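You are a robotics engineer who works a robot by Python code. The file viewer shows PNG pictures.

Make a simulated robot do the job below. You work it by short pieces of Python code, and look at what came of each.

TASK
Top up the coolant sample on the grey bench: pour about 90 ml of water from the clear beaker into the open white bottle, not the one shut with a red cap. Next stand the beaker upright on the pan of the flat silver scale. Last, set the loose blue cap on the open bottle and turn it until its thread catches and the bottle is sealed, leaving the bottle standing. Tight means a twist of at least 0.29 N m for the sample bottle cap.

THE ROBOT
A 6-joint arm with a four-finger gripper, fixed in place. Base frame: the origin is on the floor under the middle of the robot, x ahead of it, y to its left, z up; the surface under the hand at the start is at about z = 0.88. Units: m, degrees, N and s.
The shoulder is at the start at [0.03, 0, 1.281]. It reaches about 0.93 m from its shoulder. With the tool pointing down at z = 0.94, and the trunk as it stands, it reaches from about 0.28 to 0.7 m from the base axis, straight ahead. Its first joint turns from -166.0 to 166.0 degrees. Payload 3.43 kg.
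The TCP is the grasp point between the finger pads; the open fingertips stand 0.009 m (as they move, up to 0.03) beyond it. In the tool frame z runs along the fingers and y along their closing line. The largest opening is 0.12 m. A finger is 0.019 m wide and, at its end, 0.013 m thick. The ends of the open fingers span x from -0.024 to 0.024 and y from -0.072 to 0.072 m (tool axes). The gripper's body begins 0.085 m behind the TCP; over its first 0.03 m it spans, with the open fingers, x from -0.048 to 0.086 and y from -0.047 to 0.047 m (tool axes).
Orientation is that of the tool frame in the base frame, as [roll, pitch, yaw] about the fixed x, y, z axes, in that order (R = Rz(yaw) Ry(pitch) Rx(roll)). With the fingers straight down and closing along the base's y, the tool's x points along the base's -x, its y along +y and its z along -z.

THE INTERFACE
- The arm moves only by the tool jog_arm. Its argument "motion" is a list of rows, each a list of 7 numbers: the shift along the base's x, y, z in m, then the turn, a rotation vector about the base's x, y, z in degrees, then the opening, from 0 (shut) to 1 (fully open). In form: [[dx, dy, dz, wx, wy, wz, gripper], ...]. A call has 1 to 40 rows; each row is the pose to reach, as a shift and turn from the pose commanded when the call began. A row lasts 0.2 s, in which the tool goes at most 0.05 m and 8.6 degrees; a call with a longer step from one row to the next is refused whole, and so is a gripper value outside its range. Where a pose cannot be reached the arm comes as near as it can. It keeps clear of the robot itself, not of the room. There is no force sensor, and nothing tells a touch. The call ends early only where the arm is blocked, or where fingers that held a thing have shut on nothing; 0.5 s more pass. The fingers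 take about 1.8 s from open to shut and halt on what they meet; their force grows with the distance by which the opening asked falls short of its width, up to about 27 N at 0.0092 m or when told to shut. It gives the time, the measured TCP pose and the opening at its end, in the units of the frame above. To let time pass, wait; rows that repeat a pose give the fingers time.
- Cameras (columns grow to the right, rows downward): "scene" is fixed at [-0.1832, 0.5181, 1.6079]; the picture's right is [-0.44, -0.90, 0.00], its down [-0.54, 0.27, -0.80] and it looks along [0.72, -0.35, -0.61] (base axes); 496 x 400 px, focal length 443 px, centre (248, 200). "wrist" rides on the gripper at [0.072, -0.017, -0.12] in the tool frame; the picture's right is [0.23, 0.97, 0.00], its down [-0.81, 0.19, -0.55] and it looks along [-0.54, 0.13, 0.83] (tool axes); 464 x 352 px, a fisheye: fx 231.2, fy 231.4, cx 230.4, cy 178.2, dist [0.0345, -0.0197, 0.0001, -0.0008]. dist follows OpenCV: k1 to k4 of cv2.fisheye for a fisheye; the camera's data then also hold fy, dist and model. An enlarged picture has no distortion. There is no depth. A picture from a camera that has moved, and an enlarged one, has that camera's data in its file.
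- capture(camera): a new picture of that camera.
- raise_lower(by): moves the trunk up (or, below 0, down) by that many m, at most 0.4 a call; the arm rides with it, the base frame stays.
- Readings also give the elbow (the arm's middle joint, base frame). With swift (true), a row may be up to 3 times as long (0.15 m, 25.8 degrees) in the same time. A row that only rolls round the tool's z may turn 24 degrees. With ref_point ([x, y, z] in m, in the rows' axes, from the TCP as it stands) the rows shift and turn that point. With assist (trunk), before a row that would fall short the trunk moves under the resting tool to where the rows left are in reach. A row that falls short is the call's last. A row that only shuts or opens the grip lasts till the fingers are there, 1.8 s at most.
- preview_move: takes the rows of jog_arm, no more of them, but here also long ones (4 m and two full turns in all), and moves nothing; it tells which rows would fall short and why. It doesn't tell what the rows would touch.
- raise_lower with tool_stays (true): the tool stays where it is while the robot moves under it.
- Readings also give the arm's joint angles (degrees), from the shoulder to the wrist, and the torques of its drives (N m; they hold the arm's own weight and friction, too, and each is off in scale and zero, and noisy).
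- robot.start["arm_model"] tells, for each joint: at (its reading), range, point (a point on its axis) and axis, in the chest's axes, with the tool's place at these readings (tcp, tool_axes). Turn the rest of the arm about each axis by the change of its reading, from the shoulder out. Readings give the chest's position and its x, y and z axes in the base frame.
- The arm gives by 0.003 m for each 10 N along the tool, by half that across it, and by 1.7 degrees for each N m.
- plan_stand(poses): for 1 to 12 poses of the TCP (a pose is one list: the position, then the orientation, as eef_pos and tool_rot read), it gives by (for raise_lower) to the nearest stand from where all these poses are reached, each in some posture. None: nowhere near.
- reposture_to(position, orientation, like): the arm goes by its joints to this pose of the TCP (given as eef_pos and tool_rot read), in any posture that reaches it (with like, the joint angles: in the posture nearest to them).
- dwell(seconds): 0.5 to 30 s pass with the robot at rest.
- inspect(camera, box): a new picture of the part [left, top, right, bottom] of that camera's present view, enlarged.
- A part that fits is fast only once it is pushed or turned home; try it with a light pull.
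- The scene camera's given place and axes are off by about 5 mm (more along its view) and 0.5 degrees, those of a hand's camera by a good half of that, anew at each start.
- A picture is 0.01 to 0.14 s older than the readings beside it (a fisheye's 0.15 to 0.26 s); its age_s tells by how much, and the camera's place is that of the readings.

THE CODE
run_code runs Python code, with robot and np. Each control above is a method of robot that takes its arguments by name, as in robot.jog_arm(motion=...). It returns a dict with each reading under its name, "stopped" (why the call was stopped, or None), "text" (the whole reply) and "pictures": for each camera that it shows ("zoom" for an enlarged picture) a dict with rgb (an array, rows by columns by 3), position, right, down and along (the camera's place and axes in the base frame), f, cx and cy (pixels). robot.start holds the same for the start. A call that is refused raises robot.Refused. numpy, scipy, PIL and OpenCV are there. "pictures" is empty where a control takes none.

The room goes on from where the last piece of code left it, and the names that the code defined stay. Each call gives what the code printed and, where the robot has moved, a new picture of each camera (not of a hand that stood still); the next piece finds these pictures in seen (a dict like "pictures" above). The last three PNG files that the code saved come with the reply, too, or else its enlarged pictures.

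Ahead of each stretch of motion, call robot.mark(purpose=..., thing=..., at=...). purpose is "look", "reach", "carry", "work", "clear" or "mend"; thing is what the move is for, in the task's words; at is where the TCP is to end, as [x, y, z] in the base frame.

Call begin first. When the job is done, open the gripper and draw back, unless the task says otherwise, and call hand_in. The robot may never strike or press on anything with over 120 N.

Request:
begin()

```text
The code runs in /workdir/runs/start0.
time_s: 0.0
eef_pos: [0.5301, 0.1766, 1.2697]
tool_rot: [180.0, 0.0, -180.0]
grip_width: 0.1196
joint angles: [-19.5, 29.2, 0.0, 76.8, 0.0, 73.9, 19.5]
joint torques: [-1.74, -20.2, 0.61, -8.99, -0.02, 0.05, 0.21]
elbow: [0.2222, 0.0663, 1.5746]
trunk travel left (down, up): [-0.193, 0.247]
chest position: [-0.0002, 0.0, 1.2818]
chest axes: [[1.0, 0.0, 0.0], [0.0, 1.0, 0.0], [0.0, 0.0, 1.0]]
at 0 s; pictures: scene, wrist
```

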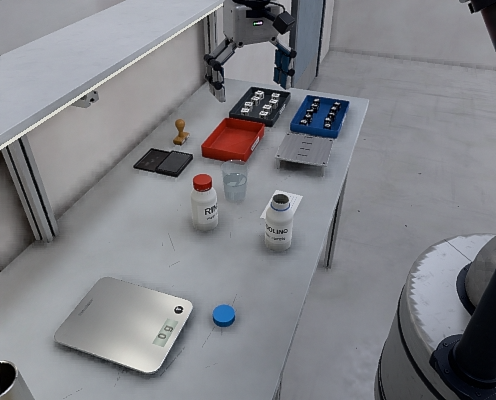

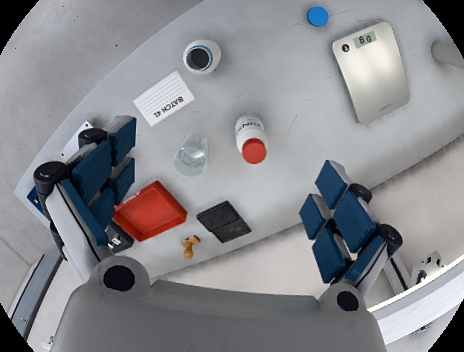

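```python
import json
for k,v in robot.start.items():
    if k!='pictures': print(k, v)
for c,p in robot.start['pictures'].items():
    print(c,{k:(v if k!='rgb' else v.shape) for k,v in p.items()})
r=robot.inspect(camera='scene',box=[175,145,315,265])
print(r['text']); Z1=r['pictures']['zoom']; print({k:(v if k!='rgb' else v.shape) for k,v in Z1.items()})
r=robot.inspect(camera='scene',box=[40,250,260,390]); Z2=r['pictures']['zoom']
```

```text
stopped None
text time_s: 0.0
eef_pos: [0.5301, 0.1766, 1.2697]
tool_rot: [180.0, 0.0, -180.0]
grip_width: 0.1196
joint angles: [-19.5, 29.2, 0.0, 76.8, 0.0, 73.9, 19.5]
joint torques: [-1.74, -20.2, 0.61, -8.99, -0.02, 0.05, 0.21]
elbow: [0.2222, 0.0663, 1.5746]
trunk travel left (down, up): [-0.193, 0.247]
chest position: [-0.0002, 0.0, 1.2818]
chest axes: [[1.0, 0.0, 0.0], [0.0, 1.0, 0.0], [0.0, 0.0, 1.0]]
time_s 0.0
eef_pos [0.5301, 0.1766, 1.2697]
tool_rot [180.0, 0.0, -180.0]
grip_width 0.1196
joint angles [-19.5, 29.2, 0.0, 76.8, 0.0, 73.9, 19.5]
joint torques [-1.74, -20.2, 0.61, -8.99, -0.02, 0.05, 0.21]
elbow [0.2222, 0.0663, 1.5746]
trunk travel left (down, up) [-0.193, 0.247]
chest position [-0.0002, 0.0, 1.2818]
chest axes [[1.0, 0.0, 0.0], [0.0, 1.0, 0.0], [0.0, 0.0, 1.0]]
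arm_model {'at': [-19.45, 29.25, 0.0, 76.84, -0.01, 73.91, 19.45], 'range': [[-164.0, 164.0], [-84.0, 118.0], [0.0, 0.0], [2.0, 147.0], [-164.0, 164.0], [-115.0, 115.0], [-172.0, 172.0]], 'point': [[0.03, 0.0, -0.1638], [0.03, 0.0, 0.0], [0.0789, 0.0173, 0.0926], [0.2234, 0.0683, 0.2904], [0.3277, 0.1051, 0.297], [0.5287, 0.1762, 0.2355], [0.5287, 0.1762, 0.1655]], 'axis': [[0.0, 0.0, -1.0], [-0.3331, 0.9429, 0.0], [0.0, 0.0, 0.0], [-0.3331, 0.9429, 0.0], [0.906, 0.32, -0.2771], [-0.3331, 0.9429, -0.0001], [0.0, -0.0001, -1.0]], 'slides': [False, False, False, False, False, False, False], 'tcp': [0.5287, 0.1761, -0.0125], 'tool_axes': [[-1.0, 0.0, 0.0], [0.0, 1.0, -0.0001], [0.0, -0.0001, -1.0]]}
scene {'position': array([-0.1832,  0.5181,  1.6079]), 'right': array([-0.4376, -0.8992,  0.    ]), 'down': array([-0.5444,  0.265 , -0.7959]), 'along': array([ 0.7156, -0.3483, -0.6055]), 'f': 443.2, 'cx': 248.0, 'cy': 200.0, 'age_s': 0.09, 'rgb': (400, 496, 3)}
wrist {'position': array([0.4556, 0.159 , 1.3884]), 'right': array([-2.299e-01,  9.732e-01, -1.000e-04]), 'down': array([0.811 , 0.1917, 0.5527]), 'along': array([ 0.5379,  0.127 , -0.8334]), 'f': 231.2, 'cx': 230.4, 'cy': 178.2, 'fy': 231.4, 'dist': array([ 0.0345, -0.0197,  0.0001, -0.0008]), 'model': 'fisheye', 'age_s': 0.236, 'rgb': (352, 464, 3)}
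3.33 times; it has an f, cx and cy of its own
{'position': array([-0.1832,  0.5181,  1.6079]), 'right': array([-0.4376, -0.8992,  0.    ]), 'down': array([-0.5444,  0.265 , -0.7959]), 'along': array([ 0.7156, -0.3483, -0.6055]), 'f': 1477.5, 'cx': 258.0, 'cy': 183.3, 'age_s': 0.09, 'rgb': (400, 496, 3)}
at 0 s; pictures: 002_zoom.png, 003_zoom.png
```

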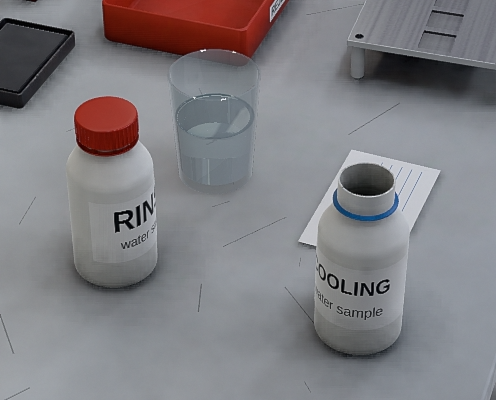

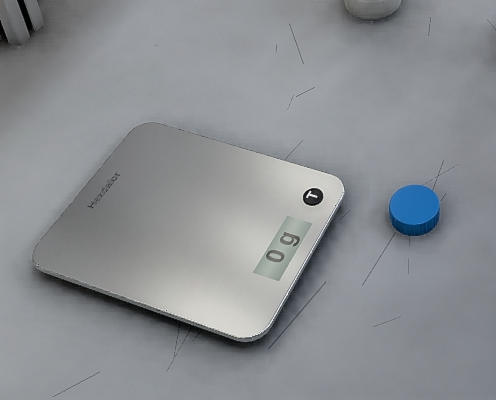

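```python
from PIL import Image, ImageDraw
import cv2
from scipy.spatial.transform import Rotation as Rot
def zoom(cam,box,name=None,scale=2):
    z=robot.inspect(camera=cam,box=box)['pictures']['zoom']
    if name: save(z,name,scale)
    return z
def save(z,name,scale=2):
    im=Image.fromarray(z['rgb']); im=im.resize((im.width*scale,im.height*scale),Image.BICUBIC); im.save(name+'.png')
def info(z): print({k:(v if k!='rgb' else v.shape) for k,v in z.items()})
SB=zoom('scene',[198,150,272,210],'sb'); info(SB)
SO=zoom('scene',[238,188,321,255],'so'); info(SO)
SC=zoom('scene',[190,290,258,345],'sc'); info(SC)
```

```text
{'position': array([-0.1832,  0.5181,  1.6079]), 'right': array([-0.4376, -0.8992,  0.    ]), 'down': array([-0.5444,  0.265 , -0.7959]), 'along': array([ 0.7156, -0.3483, -0.6055]), 'f': 2954.9, 'cx': 334.7, 'cy': 333.3, 'age_s': 0.09, 'rgb': (400, 496, 3)}
{'position': array([-0.1832,  0.5181,  1.6079]), 'right': array([-0.4376, -0.8992,  0.    ]), 'down': array([-0.5444,  0.265 , -0.7959]), 'along': array([ 0.7156, -0.3483, -0.6055]), 'f': 2646.2, 'cx': 59.9, 'cy': 71.6, 'age_s': 0.09, 'rgb': (400, 496, 3)}
{'position': array([-0.1832,  0.5181,  1.6079]), 'right': array([-0.4376, -0.8992,  0.    ]), 'down': array([-0.5444,  0.265 , -0.7959]), 'along': array([ 0.7156, -0.3483, -0.6055]), 'f': 3223.6, 'cx': 422.5, 'cy': -654.5, 'age_s': 0.09, 'rgb': (400, 496, 3)}
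at 0 s; pictures: sb.png, so.png, sc.png
```

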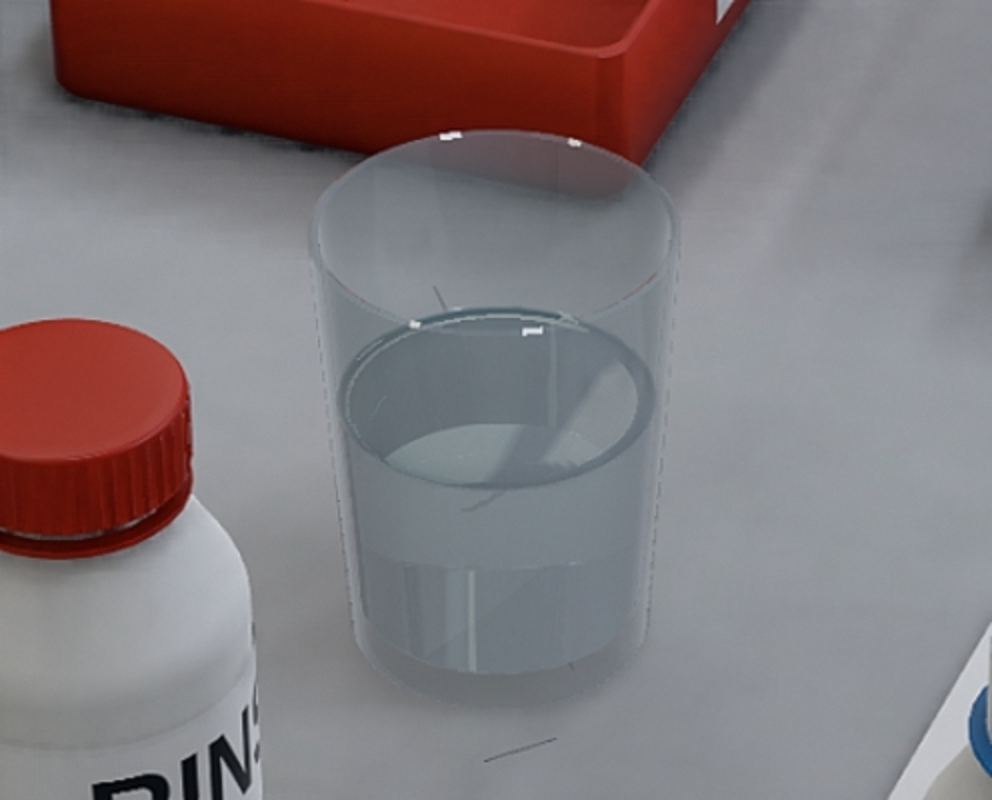

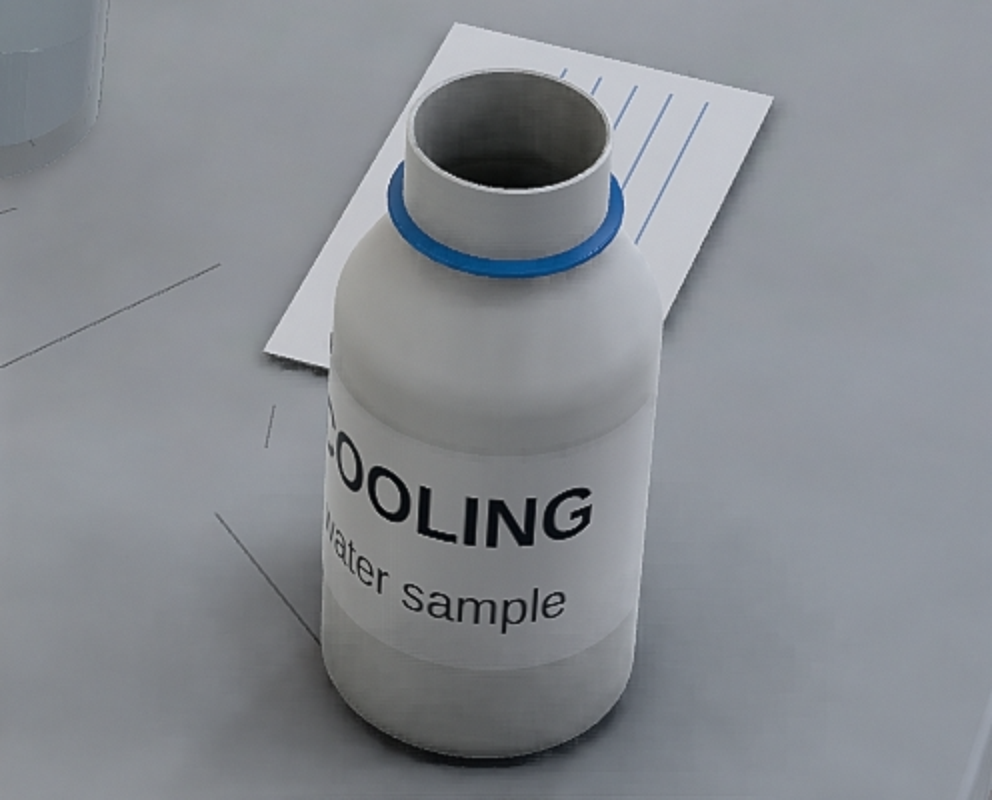

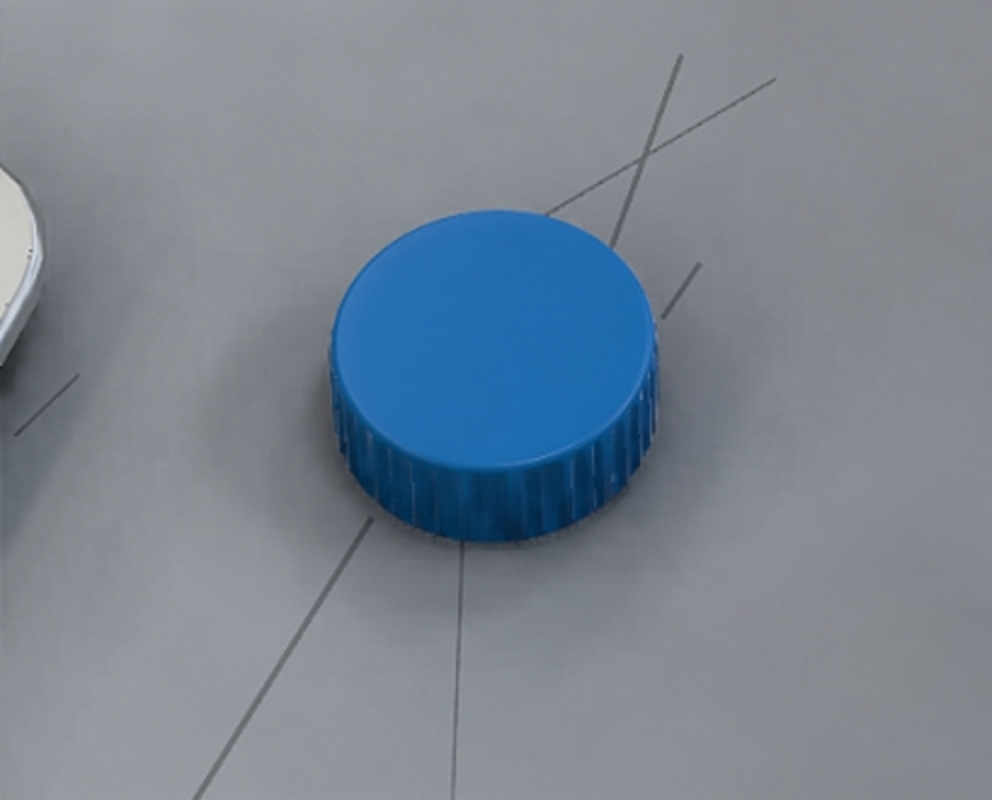

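```python
WB=zoom('wrist',[156,125,230,182],'wb'); info(WB)
WO=zoom('wrist',[166,28,240,85],'wo'); info(WO)
WC=zoom('wrist',[290,0,346,42],'wc'); info(WC)
```

```text
{'position': array([0.4556, 0.159 , 1.3884]), 'right': array([-2.299e-01,  9.732e-01, -1.000e-04]), 'down': array([0.811 , 0.1917, 0.5527]), 'along': array([ 0.5379,  0.127 , -0.8334]), 'f': 1380.8, 'cx': 466.1, 'cy': 386.7, 'age_s': 0.236, 'rgb': (464, 464, 3)}
{'position': array([0.4556, 0.159 , 1.3884]), 'right': array([-2.299e-01,  9.732e-01, -1.000e-04]), 'down': array([0.811 , 0.1917, 0.5527]), 'along': array([ 0.5379,  0.127 , -0.8334]), 'f': 1225.5, 'cx': 404.8, 'cy': 963.7, 'age_s': 0.236, 'rgb': (464, 464, 3)}
{'position': array([0.4556, 0.159 , 1.3884]), 'right': array([-2.299e-01,  9.732e-01, -1.000e-04]), 'down': array([0.811 , 0.1917, 0.5527]), 'along': array([ 0.5379,  0.127 , -0.8334]), 'f': 1169.2, 'cx': -346.6, 'cy': 1250.9, 'age_s': 0.236, 'rgb': (464, 464, 3)}
at 0 s; pictures: wb.png, wo.png, wc.png
```

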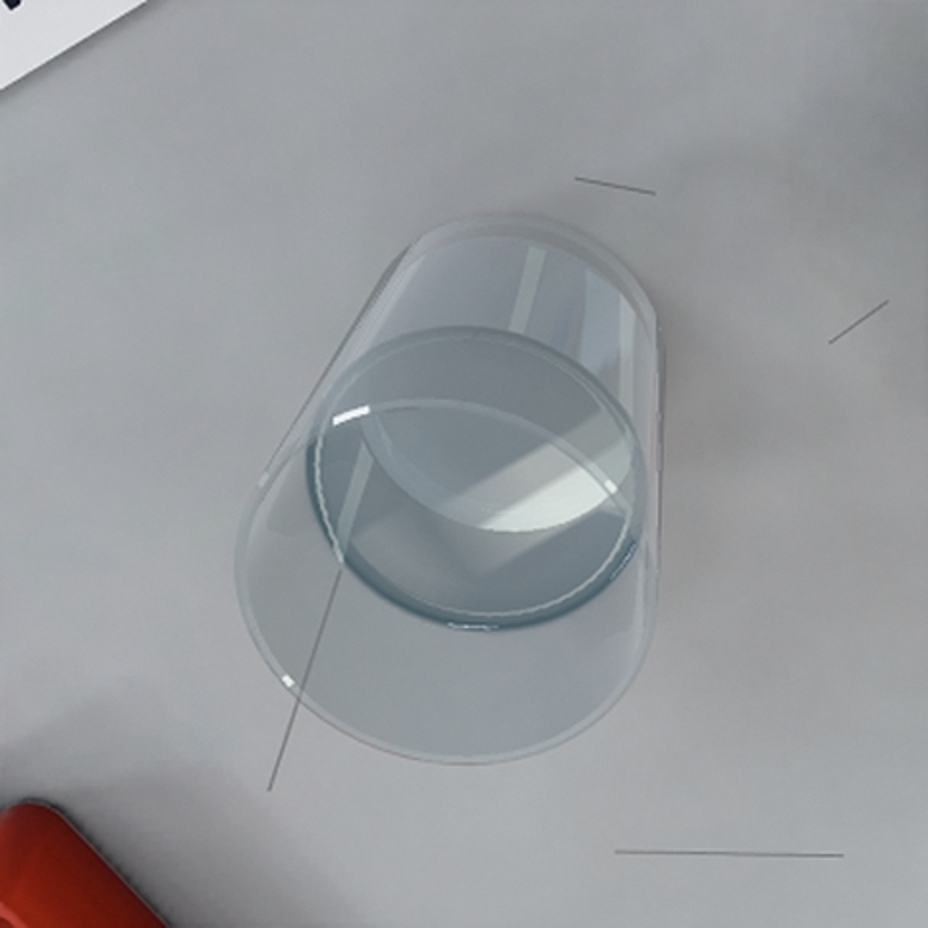

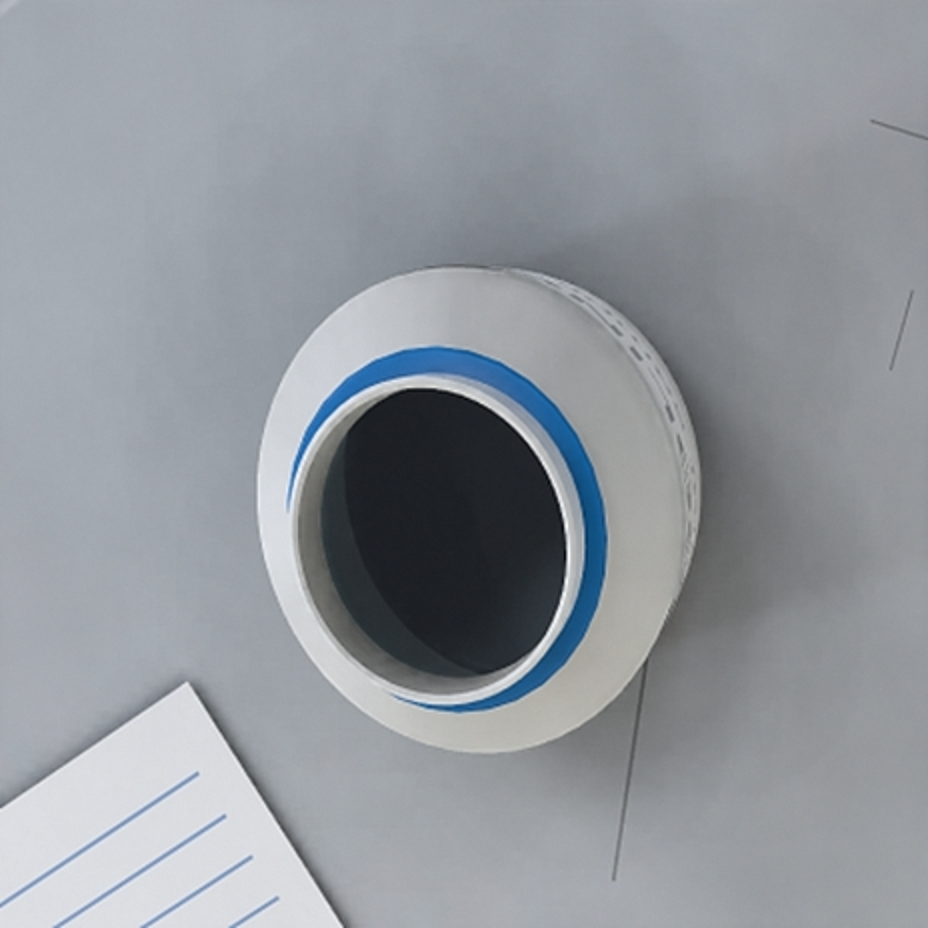

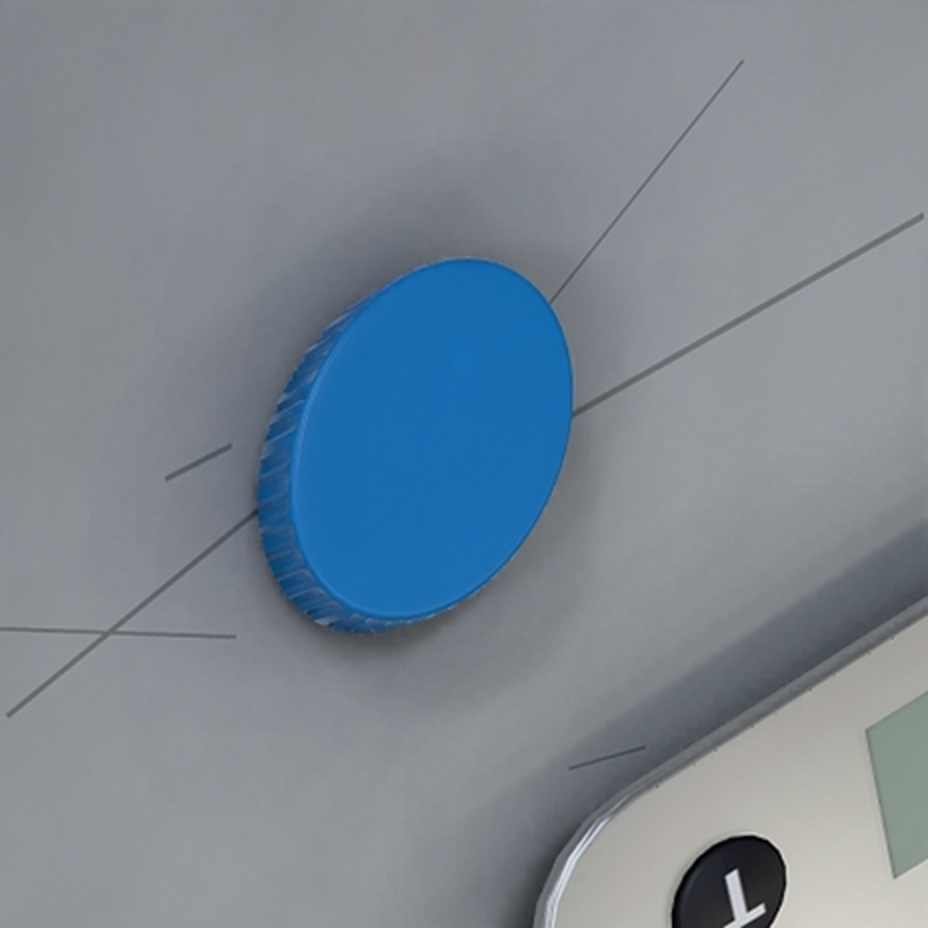

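```python
from scipy.optimize import least_squares
def ray(z,u,v,s=2):
    u=u/s; v=v/s
    if z.get('model')=='fisheye':
        K=np.array([[z['f'],0,z['cx']],[0,z['fy'],z['cy']],[0,0,1]])
        x,y=cv2.fisheye.undistortPoints(np.array([[[u,v]]],float),K,np.array(z['dist']))[0,0]
    else:
        x=(u-z['cx'])/z['f']; y=(v-z['cy'])/z['f']
    d=np.array(z['along'])+x*np.array(z['right'])+y*np.array(z['down'])
    return np.array(z['position']),d/np.linalg.norm(d)
def proj(z,P,s=2):
    P=np.atleast_2d(P)-z['position']
    c=np.stack([P@z['right'],P@z['down'],P@z['along']],1)
    if z.get('model')=='fisheye':
        r=np.hypot(c[:,0],c[:,1]); th=np.arctan2(r,c[:,2]); k=z['dist']
        td=th*(1+k[0]*th**2+k[1]*th**4+k[2]*th**6+k[3]*th**8)
        return s*np.stack([z['cx']+z['f']*td*c[:,0]/r,z['cy']+z['fy']*td*c[:,1]/r],1)
    return s*np.stack([z['cx']+z['f']*c[:,0]/c[:,2],z['cy']+z['f']*c[:,1]/c[:,2]],1)
def tri(*rs):
    A=np.zeros((3,3));b=np.zeros(3)
    for o,d in rs:
        M=np.eye(3)-np.outer(d,d);A+=M;b+=M@o
    p=np.linalg.solve(A,b)
    return p,[np.linalg.norm(np.cross(p-o,d)) for o,d in rs]
def onz(z,u,v,h,s=2):
    o,d=ray(z,u,v,s); return o+d*(h-o[2])/d[2]
np.set_printoptions(precision=4,suppress=True,linewidth=150)
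pairs=[(SB,(556,738),WB,(577,178)),(SB,(485,761),WB,(656,194)),(SO,(216,513),WO,(614,880)),(SC,(646,154),WC,(108,632)),(SC,(700,264),WC,(166,479)),(SC,(663,318),WC,(231,446)),(SC,(79,374),WC,(570,768)),(SC,(15,435),WC,(645,747)),(SC,(681,55),WC,(8,715)),(SB,(434,286),WB,(269,790))]
for a,p,b,q in pairs: print(tri(ray(a,*p),ray(b,*q)))
def fitcirc(obs,x0):
    def res(x):
        out=[]
        for z,pts in obs:
            for p in pts:
                q=onz(z,*p,x[2]); out.append(np.hypot(q[0]-x[0],q[1]-x[1])-x[3])
        return np.array(out)
    s=least_squares(res,x0); return s.x,np.abs(s.fun).max()
rimB=[(SB,[(309,236),(495,129),(682,232),(500,334),(360,161),(630,160)]),(WB,[(234,570),(465,765),(659,590),(430,397),(262,478),(283,688)])]
print('beaker rim',fitcirc(rimB,[0.65,0.1,0.98,0.035]))
watB=[(SB,[(338,400),(656,398),(495,307),(497,490)]),(WB,[(306,465),(480,631),(644,495),(465,325)])]
print('water',fitcirc(watB,[0.65,0.1,0.95,0.035]))
rimO=[(SO,[(406,130),(613,132),(510,67),(510,194)]),(WO,[(291,520),(584,555),(420,375),(455,704)])]
print('bottle rim',fitcirc(rimO,[0.5,0.1,1.0,0.02]))
capT=[(SC,[(333,342),(656,338),(497,210),(492,471)]),(WC,[(465,258),(573,385),(395,619),(293,495)])]
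print('cap top',fitcirc(capT,[0.4,0.3,0.9,0.02]))
```

```text
(array([0.6607, 0.1357, 0.8863]), [np.float64(0.0030339935550225262), np.float64(0.0030339935550226173)])
(array([0.6606, 0.1511, 0.8859]), [np.float64(0.002887370056180362), np.float64(0.0028873700561804663)])
(array([0.5531, 0.141 , 0.8828]), [np.float64(0.003089802111692807), np.float64(0.003089802111692806)])
(array([0.3789, 0.2791, 0.8803]), [np.float64(0.0025614847514797887), np.float64(0.0025614847514798963)])
(array([0.358 , 0.2803, 0.8797]), [np.float64(0.0026273512623988145), np.float64(0.0026273512623988687)])
(array([0.3517, 0.289 , 0.8797]), [np.float64(0.002629843221507582), np.float64(0.002629843221507559)])
(array([0.3779, 0.3656, 0.8805]), [np.float64(0.0021761119403369803), np.float64(0.0021761119403367357)])
(array([0.3722, 0.377 , 0.8801]), [np.float64(0.0020719045131820414), np.float64(0.0020719045131821425)])
(array([0.3933, 0.2669, 0.8804]), [np.float64(0.0025748555522312534), np.float64(0.002574855552231266)])
(array([0.8112, 0.094 , 0.8921]), [np.float64(0.0025230706737884266), np.float64(0.0025230706737885394)])
beaker rim (array([0.6978, 0.1302, 0.983 , 0.0356]), np.float64(0.003618973738306136))
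water (array([0.6997, 0.1295, 0.942 , 0.0313]), np.float64(0.0031090835551752793))
bottle rim (array([0.4914, 0.1138, 1.0153, 0.0195]), np.float64(0.004271130657083127))
cap top (array([0.3471, 0.3157, 0.895 , 0.022 ]), np.float64(0.002230577381340946))
at 0 s; pictures: none, as the robot has not moved
```

```python
SG=zoom('scene',[190,0,320,105],'sg'); info(SG)
WS=zoom('wrist',[320,10,430,130],'ws'); info(WS)
WA=zoom('wrist',[110,40,300,270],'wa'); info(WA)
```

```text
{'position': array([-0.1832,  0.5181,  1.6079]), 'right': array([-0.4376, -0.8992,  0.    ]), 'down': array([-0.5444,  0.265 , -0.7959]), 'along': array([ 0.7156, -0.3483, -0.6055]), 'f': 1688.5, 'cx': 221.3, 'cy': 761.9, 'age_s': 0.09, 'rgb': (400, 496, 3)}
{'position': array([0.4556, 0.159 , 1.3884]), 'right': array([-0.2299,  0.9732, -0.0001]), 'down': array([0.811 , 0.1917, 0.5527]), 'along': array([ 0.5379,  0.127 , -0.8334]), 'f': 401.7, 'cx': -165.6, 'cy': 541.2, 'age_s': 0.236, 'rgb': (464, 464, 3)}
{'position': array([0.4556, 0.159 , 1.3884]), 'right': array([-0.2299,  0.9732, -0.0001]), 'down': array([0.811 , 0.1917, 0.5527]), 'along': array([ 0.5379,  0.127 , -0.8334]), 'f': 384.7, 'cx': 289.9, 'cy': 287.5, 'age_s': 0.236, 'rgb': (464, 464, 3)}
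at 0 s; pictures: sg.png, ws.png, wa.png
```

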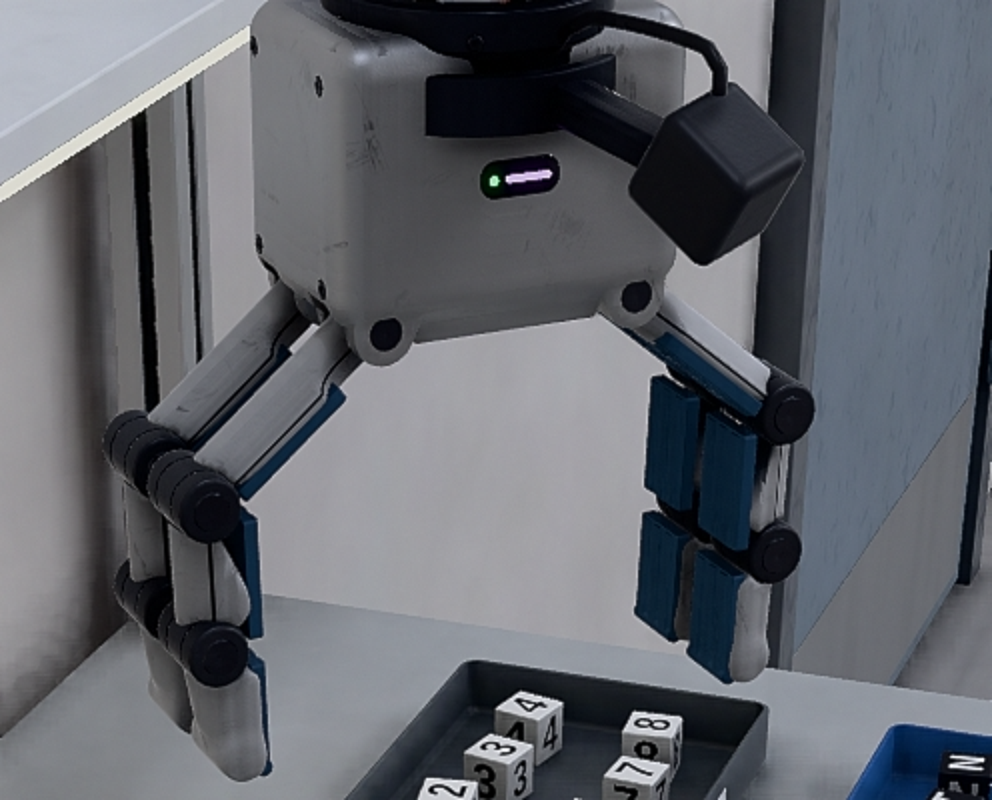

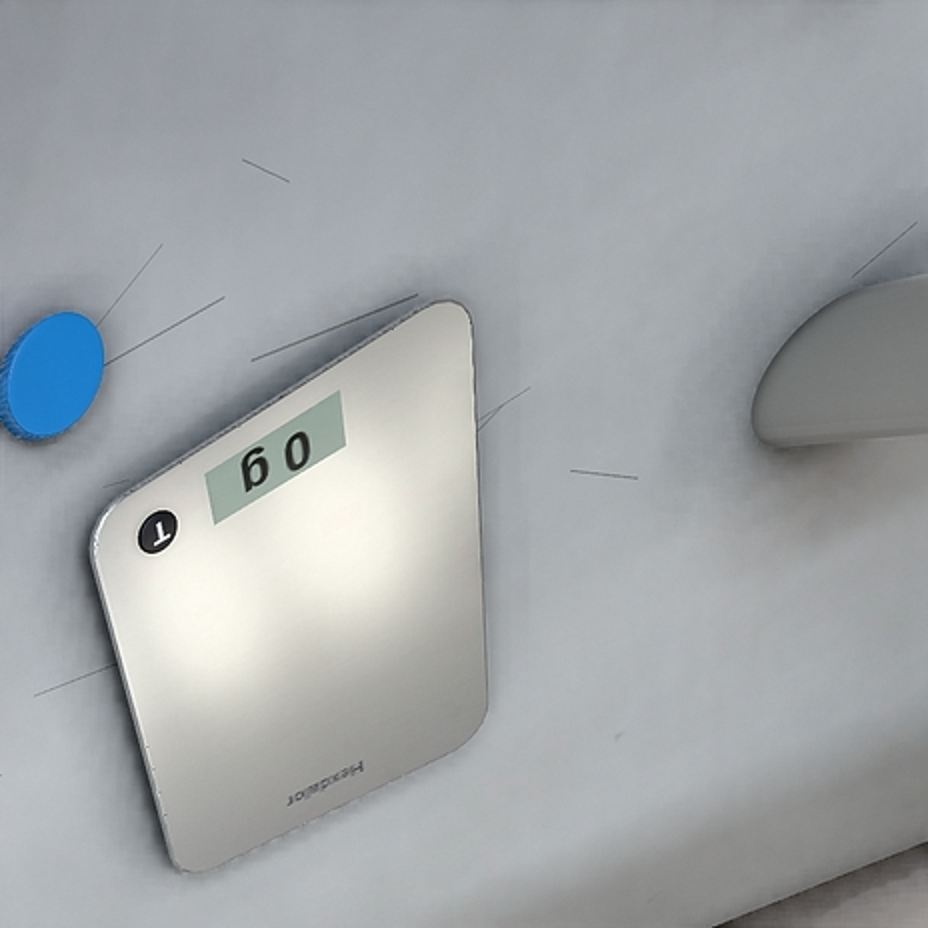

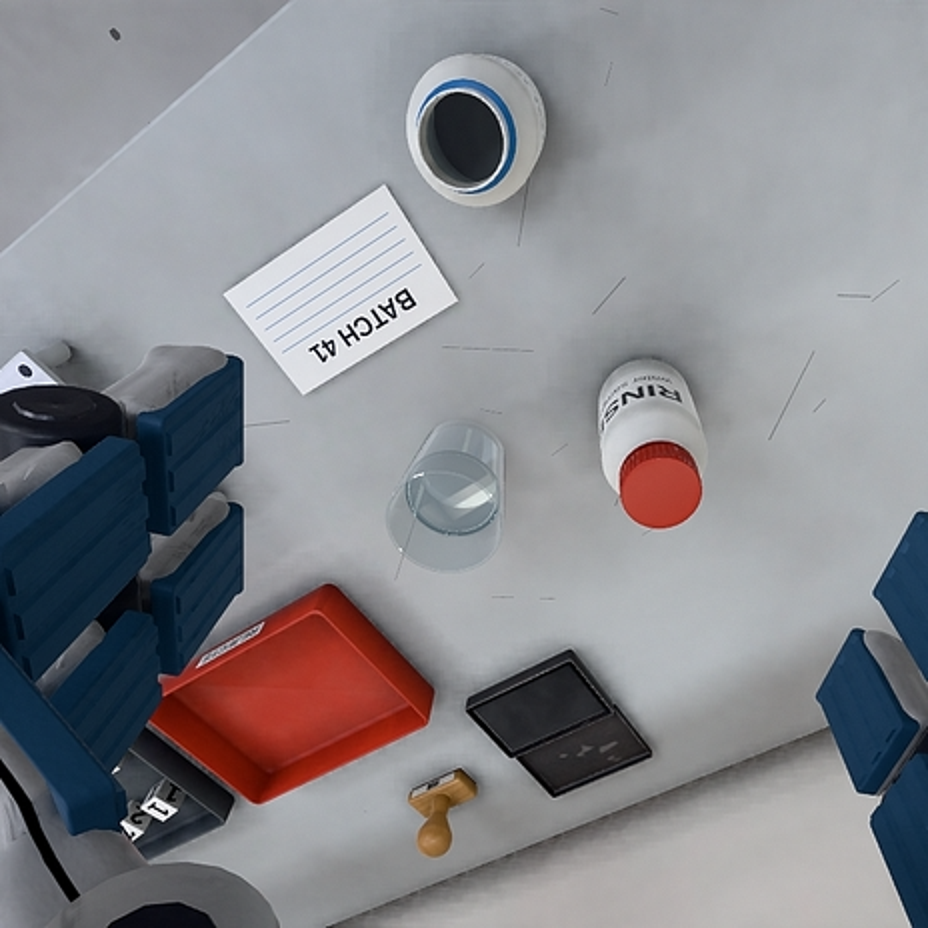

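```python
SS=zoom('scene',[48,262,200,384],'ss'); info(SS)
SA=zoom('scene',[125,115,325,276],'sa'); info(SA)
save(robot.start['pictures']['wrist'],'w0',2)
```

```text
{'position': array([-0.1832,  0.5181,  1.6079]), 'right': array([-0.4376, -0.8992,  0.    ]), 'down': array([-0.5444,  0.265 , -0.7959]), 'along': array([ 0.7156, -0.3483, -0.6055]), 'f': 1446.4, 'cx': 652.6, 'cy': -201.4, 'age_s': 0.09, 'rgb': (400, 496, 3)}
{'position': array([-0.1832,  0.5181,  1.6079]), 'right': array([-0.4376, -0.8992,  0.    ]), 'down': array([-0.5444,  0.265 , -0.7959]), 'along': array([ 0.7156, -0.3483, -0.6055]), 'f': 1099.2, 'cx': 305.0, 'cy': 211.2, 'age_s': 0.09, 'rgb': (400, 496, 3)}
at 0 s; pictures: ss.png, sa.png, w0.png
```

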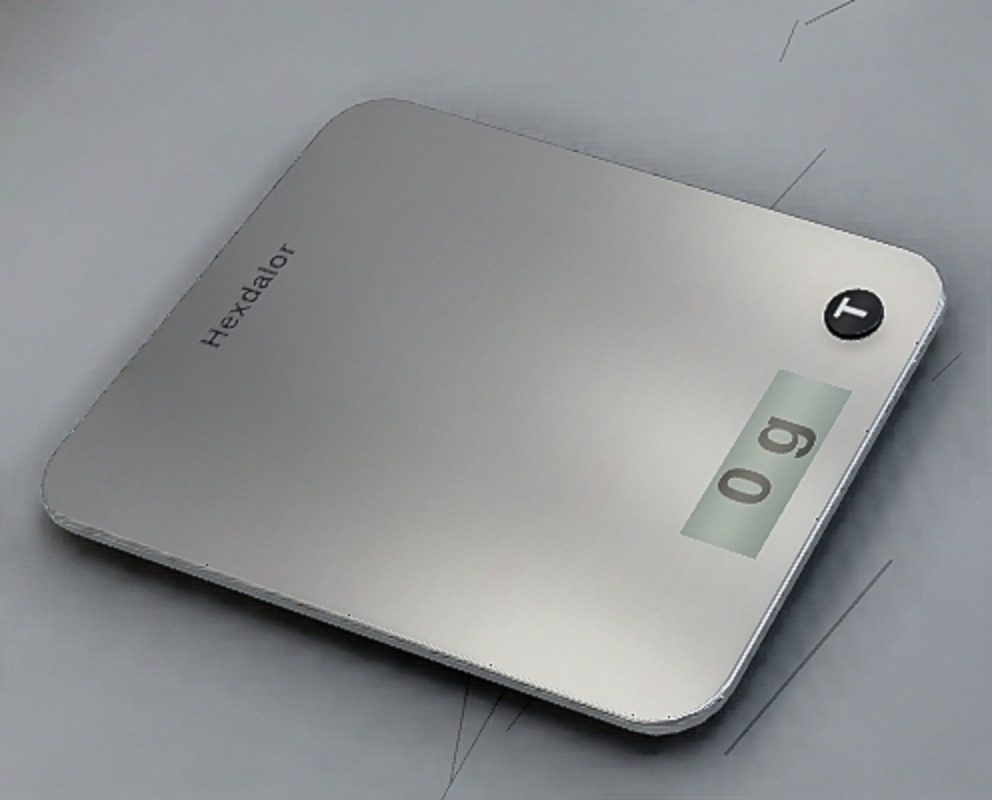

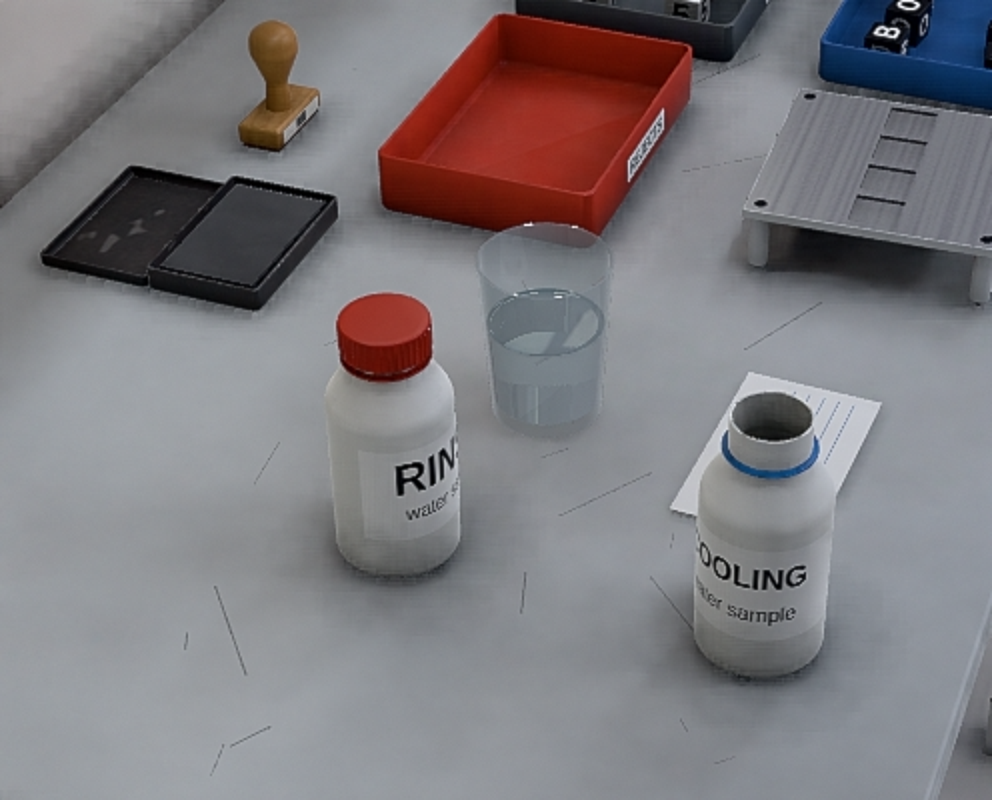

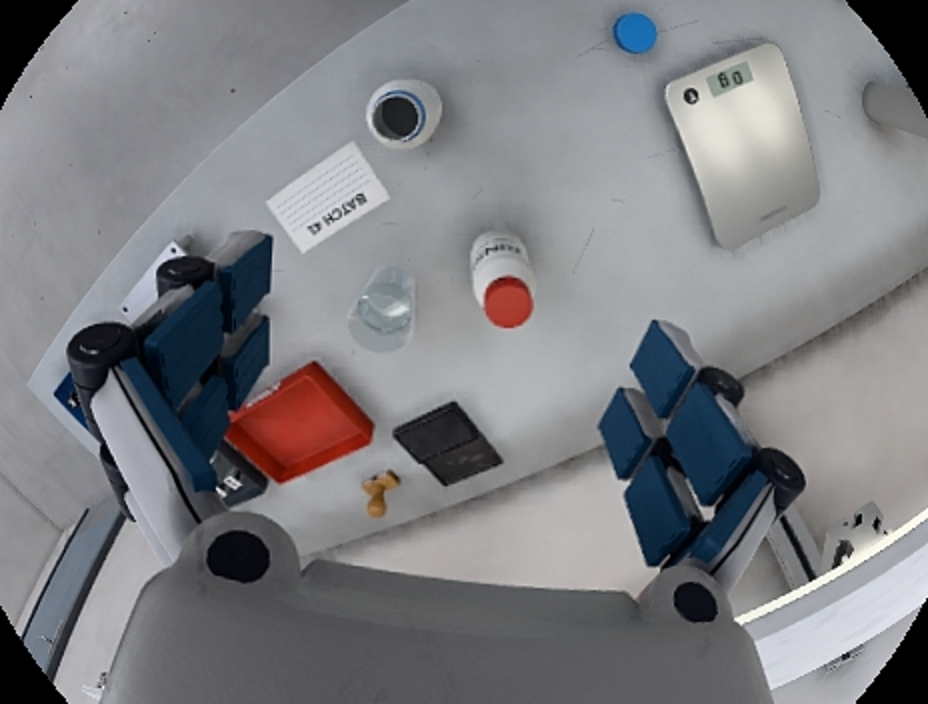

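```python
WL=zoom('wrist',[70,105,160,215],'wl'); info(WL)
WR=zoom('wrist',[290,150,390,290],'wr'); info(WR)
SG2=zoom('scene',[198,40,302,108],'sg2'); info(SG2)
```

```text
{'position': array([0.4556, 0.159 , 1.3884]), 'right': array([-0.2299,  0.9732, -0.0001]), 'down': array([0.811 , 0.1917, 0.5527]), 'along': array([ 0.5379,  0.127 , -0.8334]), 'f': 802.6, 'cx': 699.6, 'cy': 311.6, 'age_s': 0.236, 'rgb': (464, 464, 3)}
{'position': array([0.4556, 0.159 , 1.3884]), 'right': array([-0.2299,  0.9732, -0.0001]), 'down': array([0.811 , 0.1917, 0.5527]), 'along': array([ 0.5379,  0.127 , -0.8334]), 'f': 600.9, 'cx': -117.1, 'cy': 86.5, 'age_s': 0.236, 'rgb': (464, 464, 3)}
{'position': array([-0.1832,  0.5181,  1.6079]), 'right': array([-0.4376, -0.8992,  0.    ]), 'down': array([-0.5444,  0.265 , -0.7959]), 'along': array([ 0.7156, -0.3483, -0.6055]), 'f': 2113.9, 'cx': 238.5, 'cy': 800.9, 'age_s': 0.09, 'rgb': (400, 496, 3)}
at 0 s; pictures: wl.png, wr.png, sg2.png
```

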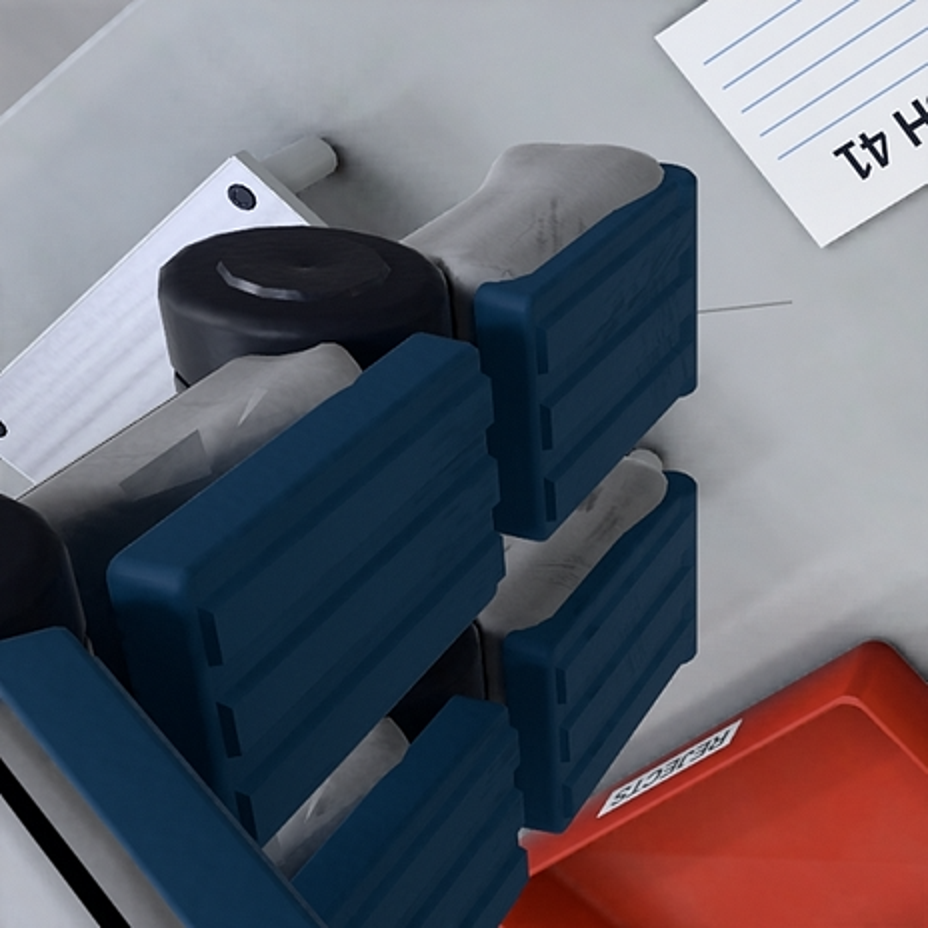

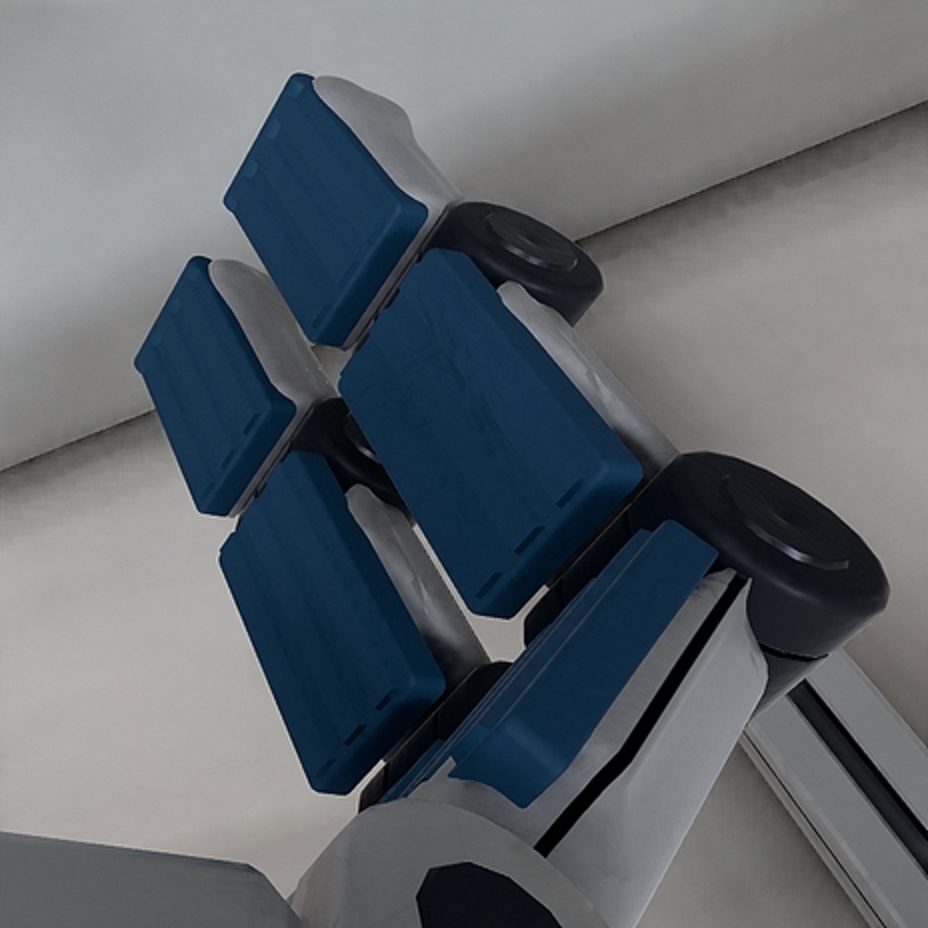

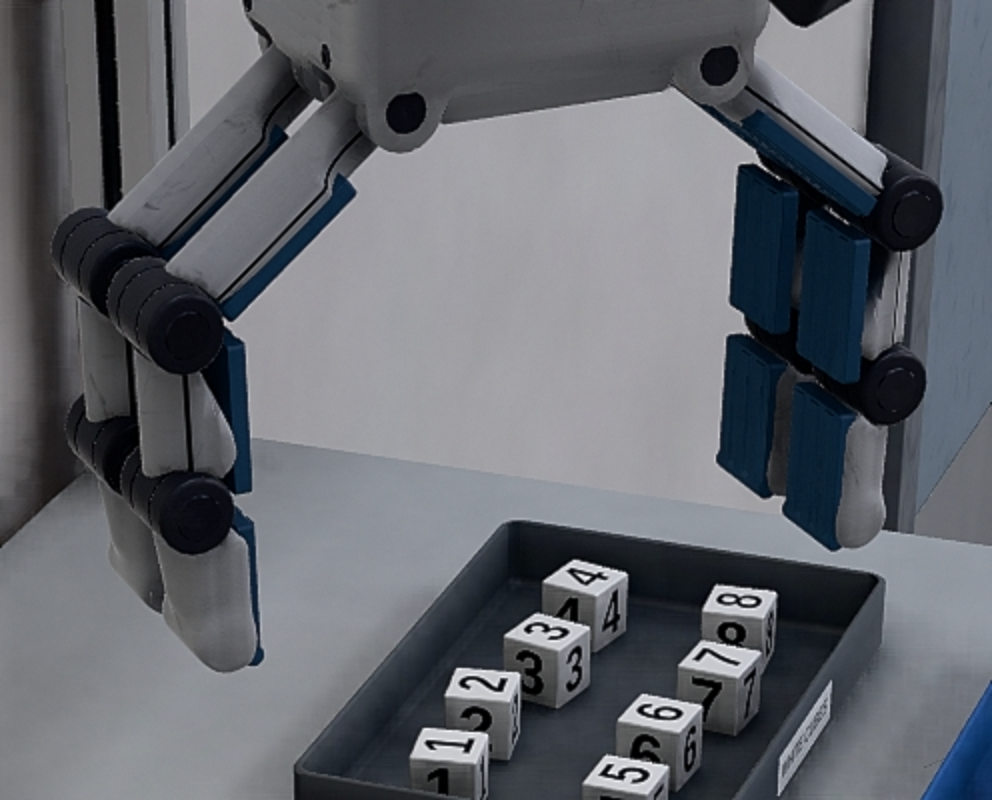

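```python
W0=robot.start['pictures']['wrist']; S0=robot.start['pictures']['scene']
def isS(z): return abs(z['position'][2]-1.6079)<1e-3 and abs(z['position'][0]+0.1832)<1e-3
CAL=np.zeros(12)
def cor(z,cal=None):
    cal=CAL if cal is None else cal
    c=cal[:6] if isS(z) else cal[6:]
    M=np.stack([z['right'],z['down'],z['along']],1)
    U,_,Vt=np.linalg.svd(M); M=U@Vt
    M2=M@Rot.from_rotvec(c[3:]).as_matrix()
    o=dict(z); o['position']=z['position']+M@c[:3]; o['right'],o['down'],o['along']=M2.T
    return o
def Rm(rpy): return Rot.from_euler('xyz',rpy,degrees=True).as_matrix()
P0=np.array(robot.start['eef_pos']); R0=Rm(robot.start['tool_rot'])
TAB={}
for i,(a,p,b,q) in enumerate(pairs): TAB['t%d'%i]=[(a,p),(b,q)]
TAB.update(pa=[(SO,(456,22)),(WL,(821,248))],pb=[(SO,(774,96)),(WL,(654,37))],pc=[(SO,(264,351)),(WA,(458,300))],
 s1=[(SA,(216,586)),(WA,(769,439))],s2=[(SA,(246,675)),(WA,(814,352))],s3=[(SA,(525,572)),(WA,(593,313))],s4=[(SA,(522,613)),(WA,(625,277))],
 s5=[(SA,(270,727)),(WA,(837,295))],s6=[(SA,(231,745)),(WA,(871,297))],s7=[(SS,(891,560)),(WS,(251,360))],s8=[(SS,(725,754)),(WS,(417,295))],
 s9=[(SS,(825,149)),(WS,(35,695))],s10=[(SA,(745,349)),(WL,(792,302))])
FREE=dict(d1=[(SS,(779,369)),(WS,(214,524))],d2=[(SS,(852,391)),(WS,(205,474))],d3=[(SS,(755,559)),(WS,(341,390))],d4=[(SS,(680,534)),(WS,(346,447))],
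 red=[(SA,(384,319)),(WA,(661,492))])
# gripper points: (group, sx, sy)
GP=[(0,1,-1,WL,(696,174)),(1,1,-1,WL,(696,390)),(1,-1,-1,WL,(695,481)),(0,-1,-1,WL,(695,657)),
 (0,1,1,WR,(295,74)),(1,1,1,WR,(224,203)),(1,-1,1,WR,(193,258)),(0,-1,1,WR,(134,364)),
 (0,1,-1,SG2,(832,549)),(1,1,-1,SG2,(784,513)),(1,-1,-1,SG2,(765,497)),(0,-1,-1,SG2,(718,463)),(0,1,1,SG2,(262,661)),
 (2,1,1,SG2,(405,113)),(2,1,-1,SG2,(720,65)),(2,1,1,W0,(695,601)),(2,1,-1,W0,(238,556)),
 (3,1,1,SG2,(202,520)),(3,1,-1,SG2,(899,388)),(3,1,1,WR,(530,238)),(3,1,-1,WL,(306,267)),
 (4,1,1,SG2,(188,339)),(4,1,-1,SG2,(914,213)),(4,1,1,WR,(785,515))]
def BA(verbose=True):
    global CAL,ZT,LM,GG
    tk=list(TAB); fk=list(FREE)
    g0=[0.0235,0.0055,0.0598,0.0085, 0.03,0.03,-0.085, 0.025,0.07,-0.02, 0.025,0.072,-0.055]
    x0=list(CAL)+[0.88]+g0
    for k in tk: x0+=list(onz(TAB[k][0][0],*TAB[k][0][1],0.88)[:2])
    for k in fk: x0+=list(tri(*[ray(z,*p) for z,p in FREE[k]])[0])
    def res(x,names=None):
        cal=x[:12]; zt=x[12]; g=x[13:26]; out=[]; cache={}
        def add(z,P,p,sm,nm):
            if id(z) not in cache: cache[id(z)]=cor(z,cal)
            c=cache[id(z)]
            dist=abs((P-c['position'])@c['along'])
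            sig=np.hypot(1.5,2*z['f']*sm/dist)
            e=(proj(c,P)[0]-p)/sig; out.extend(e)
            if names is not None: names.append((nm,np.round(e,1)))
        i=26
        for k in tk:
            P=np.array([x[i],x[i+1],zt+(0.0005 if k[0]=='p' else 0)]); i+=2
            for z,p in TAB[k]: add(z,P,p,0.0003,k)
        for k in fk:
            P=x[i:i+3]; i+=3
            for z,p in FREE[k]: add(z,P,p,0.0003,k)
        for gi,sx,sy,z,p in GP:
            t=[g[gi],g[2],g[3]] if gi<2 else g[4+3*(gi-2):7+3*(gi-2)]
            add(z,P0+R0@(np.array(t)*[sx,sy,1]),p,0.0004,'g%d'%gi)
        out.extend(cal/np.array([.004,.004,.007,.007,.007,.007,.0025,.0025,.004,.004,.004,.004]))
        out.extend((g[:4]-g0[:4])/np.array([.0006,.0006,.0006,.001])); out.append((zt-0.88)/0.004)
        return np.array(out)
    s=least_squares(res,np.array(x0),loss='soft_l1',x_scale=0.01)
    x=s.x; CAL=x[:12].copy(); ZT=x[12]; GG=x[13:26]; LM={}; i=26
    for k in tk: LM[k]=np.array([x[i],x[i+1],ZT]); i+=2
    for k in fk: LM[k]=x[i:i+3]; i+=3
    sd=np.sqrt(np.diag(np.linalg.inv(s.jac.T@s.jac)))
    if verbose:
        n=[];res(x,n); print('cost',s.cost,'big',[(a,b) for a,b in n if np.abs(b).max()>1.8])
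        print('CAL',CAL,'\nsd',sd[:13],'\nZT',ZT,'\nG',GG); print({k:LM[k] for k in fk})
BA()
def C(obs): return [(cor(z),p) for z,p in obs]
print('beaker rim',fitcirc(C(rimB),[0.65,0.1,0.98,0.035]))
print('water',fitcirc(C(watB),[0.65,0.1,0.95,0.035]))
print('bottle rim',fitcirc(C(rimO),[0.5,0.1,1.0,0.02]))
print('cap top',fitcirc(C(capT),[0.4,0.3,0.9,0.02]))
```

```text
cost 12.79498828731576 big []
CAL [-0.005  -0.0038  0.0066 -0.0074 -0.0037 -0.0085  0.0013 -0.0023  0.0005 -0.0016  0.0051 -0.0018] 
sd [0.002  0.0019 0.0064 0.0013 0.0024 0.0017 0.0004 0.0007 0.0015 0.0026 0.0023 0.0017 0.0029] 
ZT 0.8794432622291326 
G [ 0.0238  0.0046  0.061   0.0084  0.0247  0.0315 -0.0901  0.0255  0.073  -0.0228  0.0252  0.0741 -0.0567]
{'d1': array([0.38  , 0.4248, 0.8979]), 'd2': array([0.3632, 0.4079, 0.8982]), 'd3': array([0.3206, 0.4506, 0.8982]), 'd4': array([0.3379, 0.4673, 0.8978]), 'red': array([0.6311, 0.2492, 1.016 ])}
beaker rim (array([0.7024, 0.1355, 0.9748, 0.0361]), np.float64(0.0004031714994988389))
water (array([0.7032, 0.1352, 0.9347, 0.0313]), np.float64(0.0005122337895278745))
bottle rim (array([0.4918, 0.1193, 1.0131, 0.0192]), np.float64(0.00024331103469310209))
cap top (array([0.3466, 0.3202, 0.8949, 0.0218]), np.float64(0.00019861287439797148))
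at 0 s; pictures: none, as the robot has not moved
```

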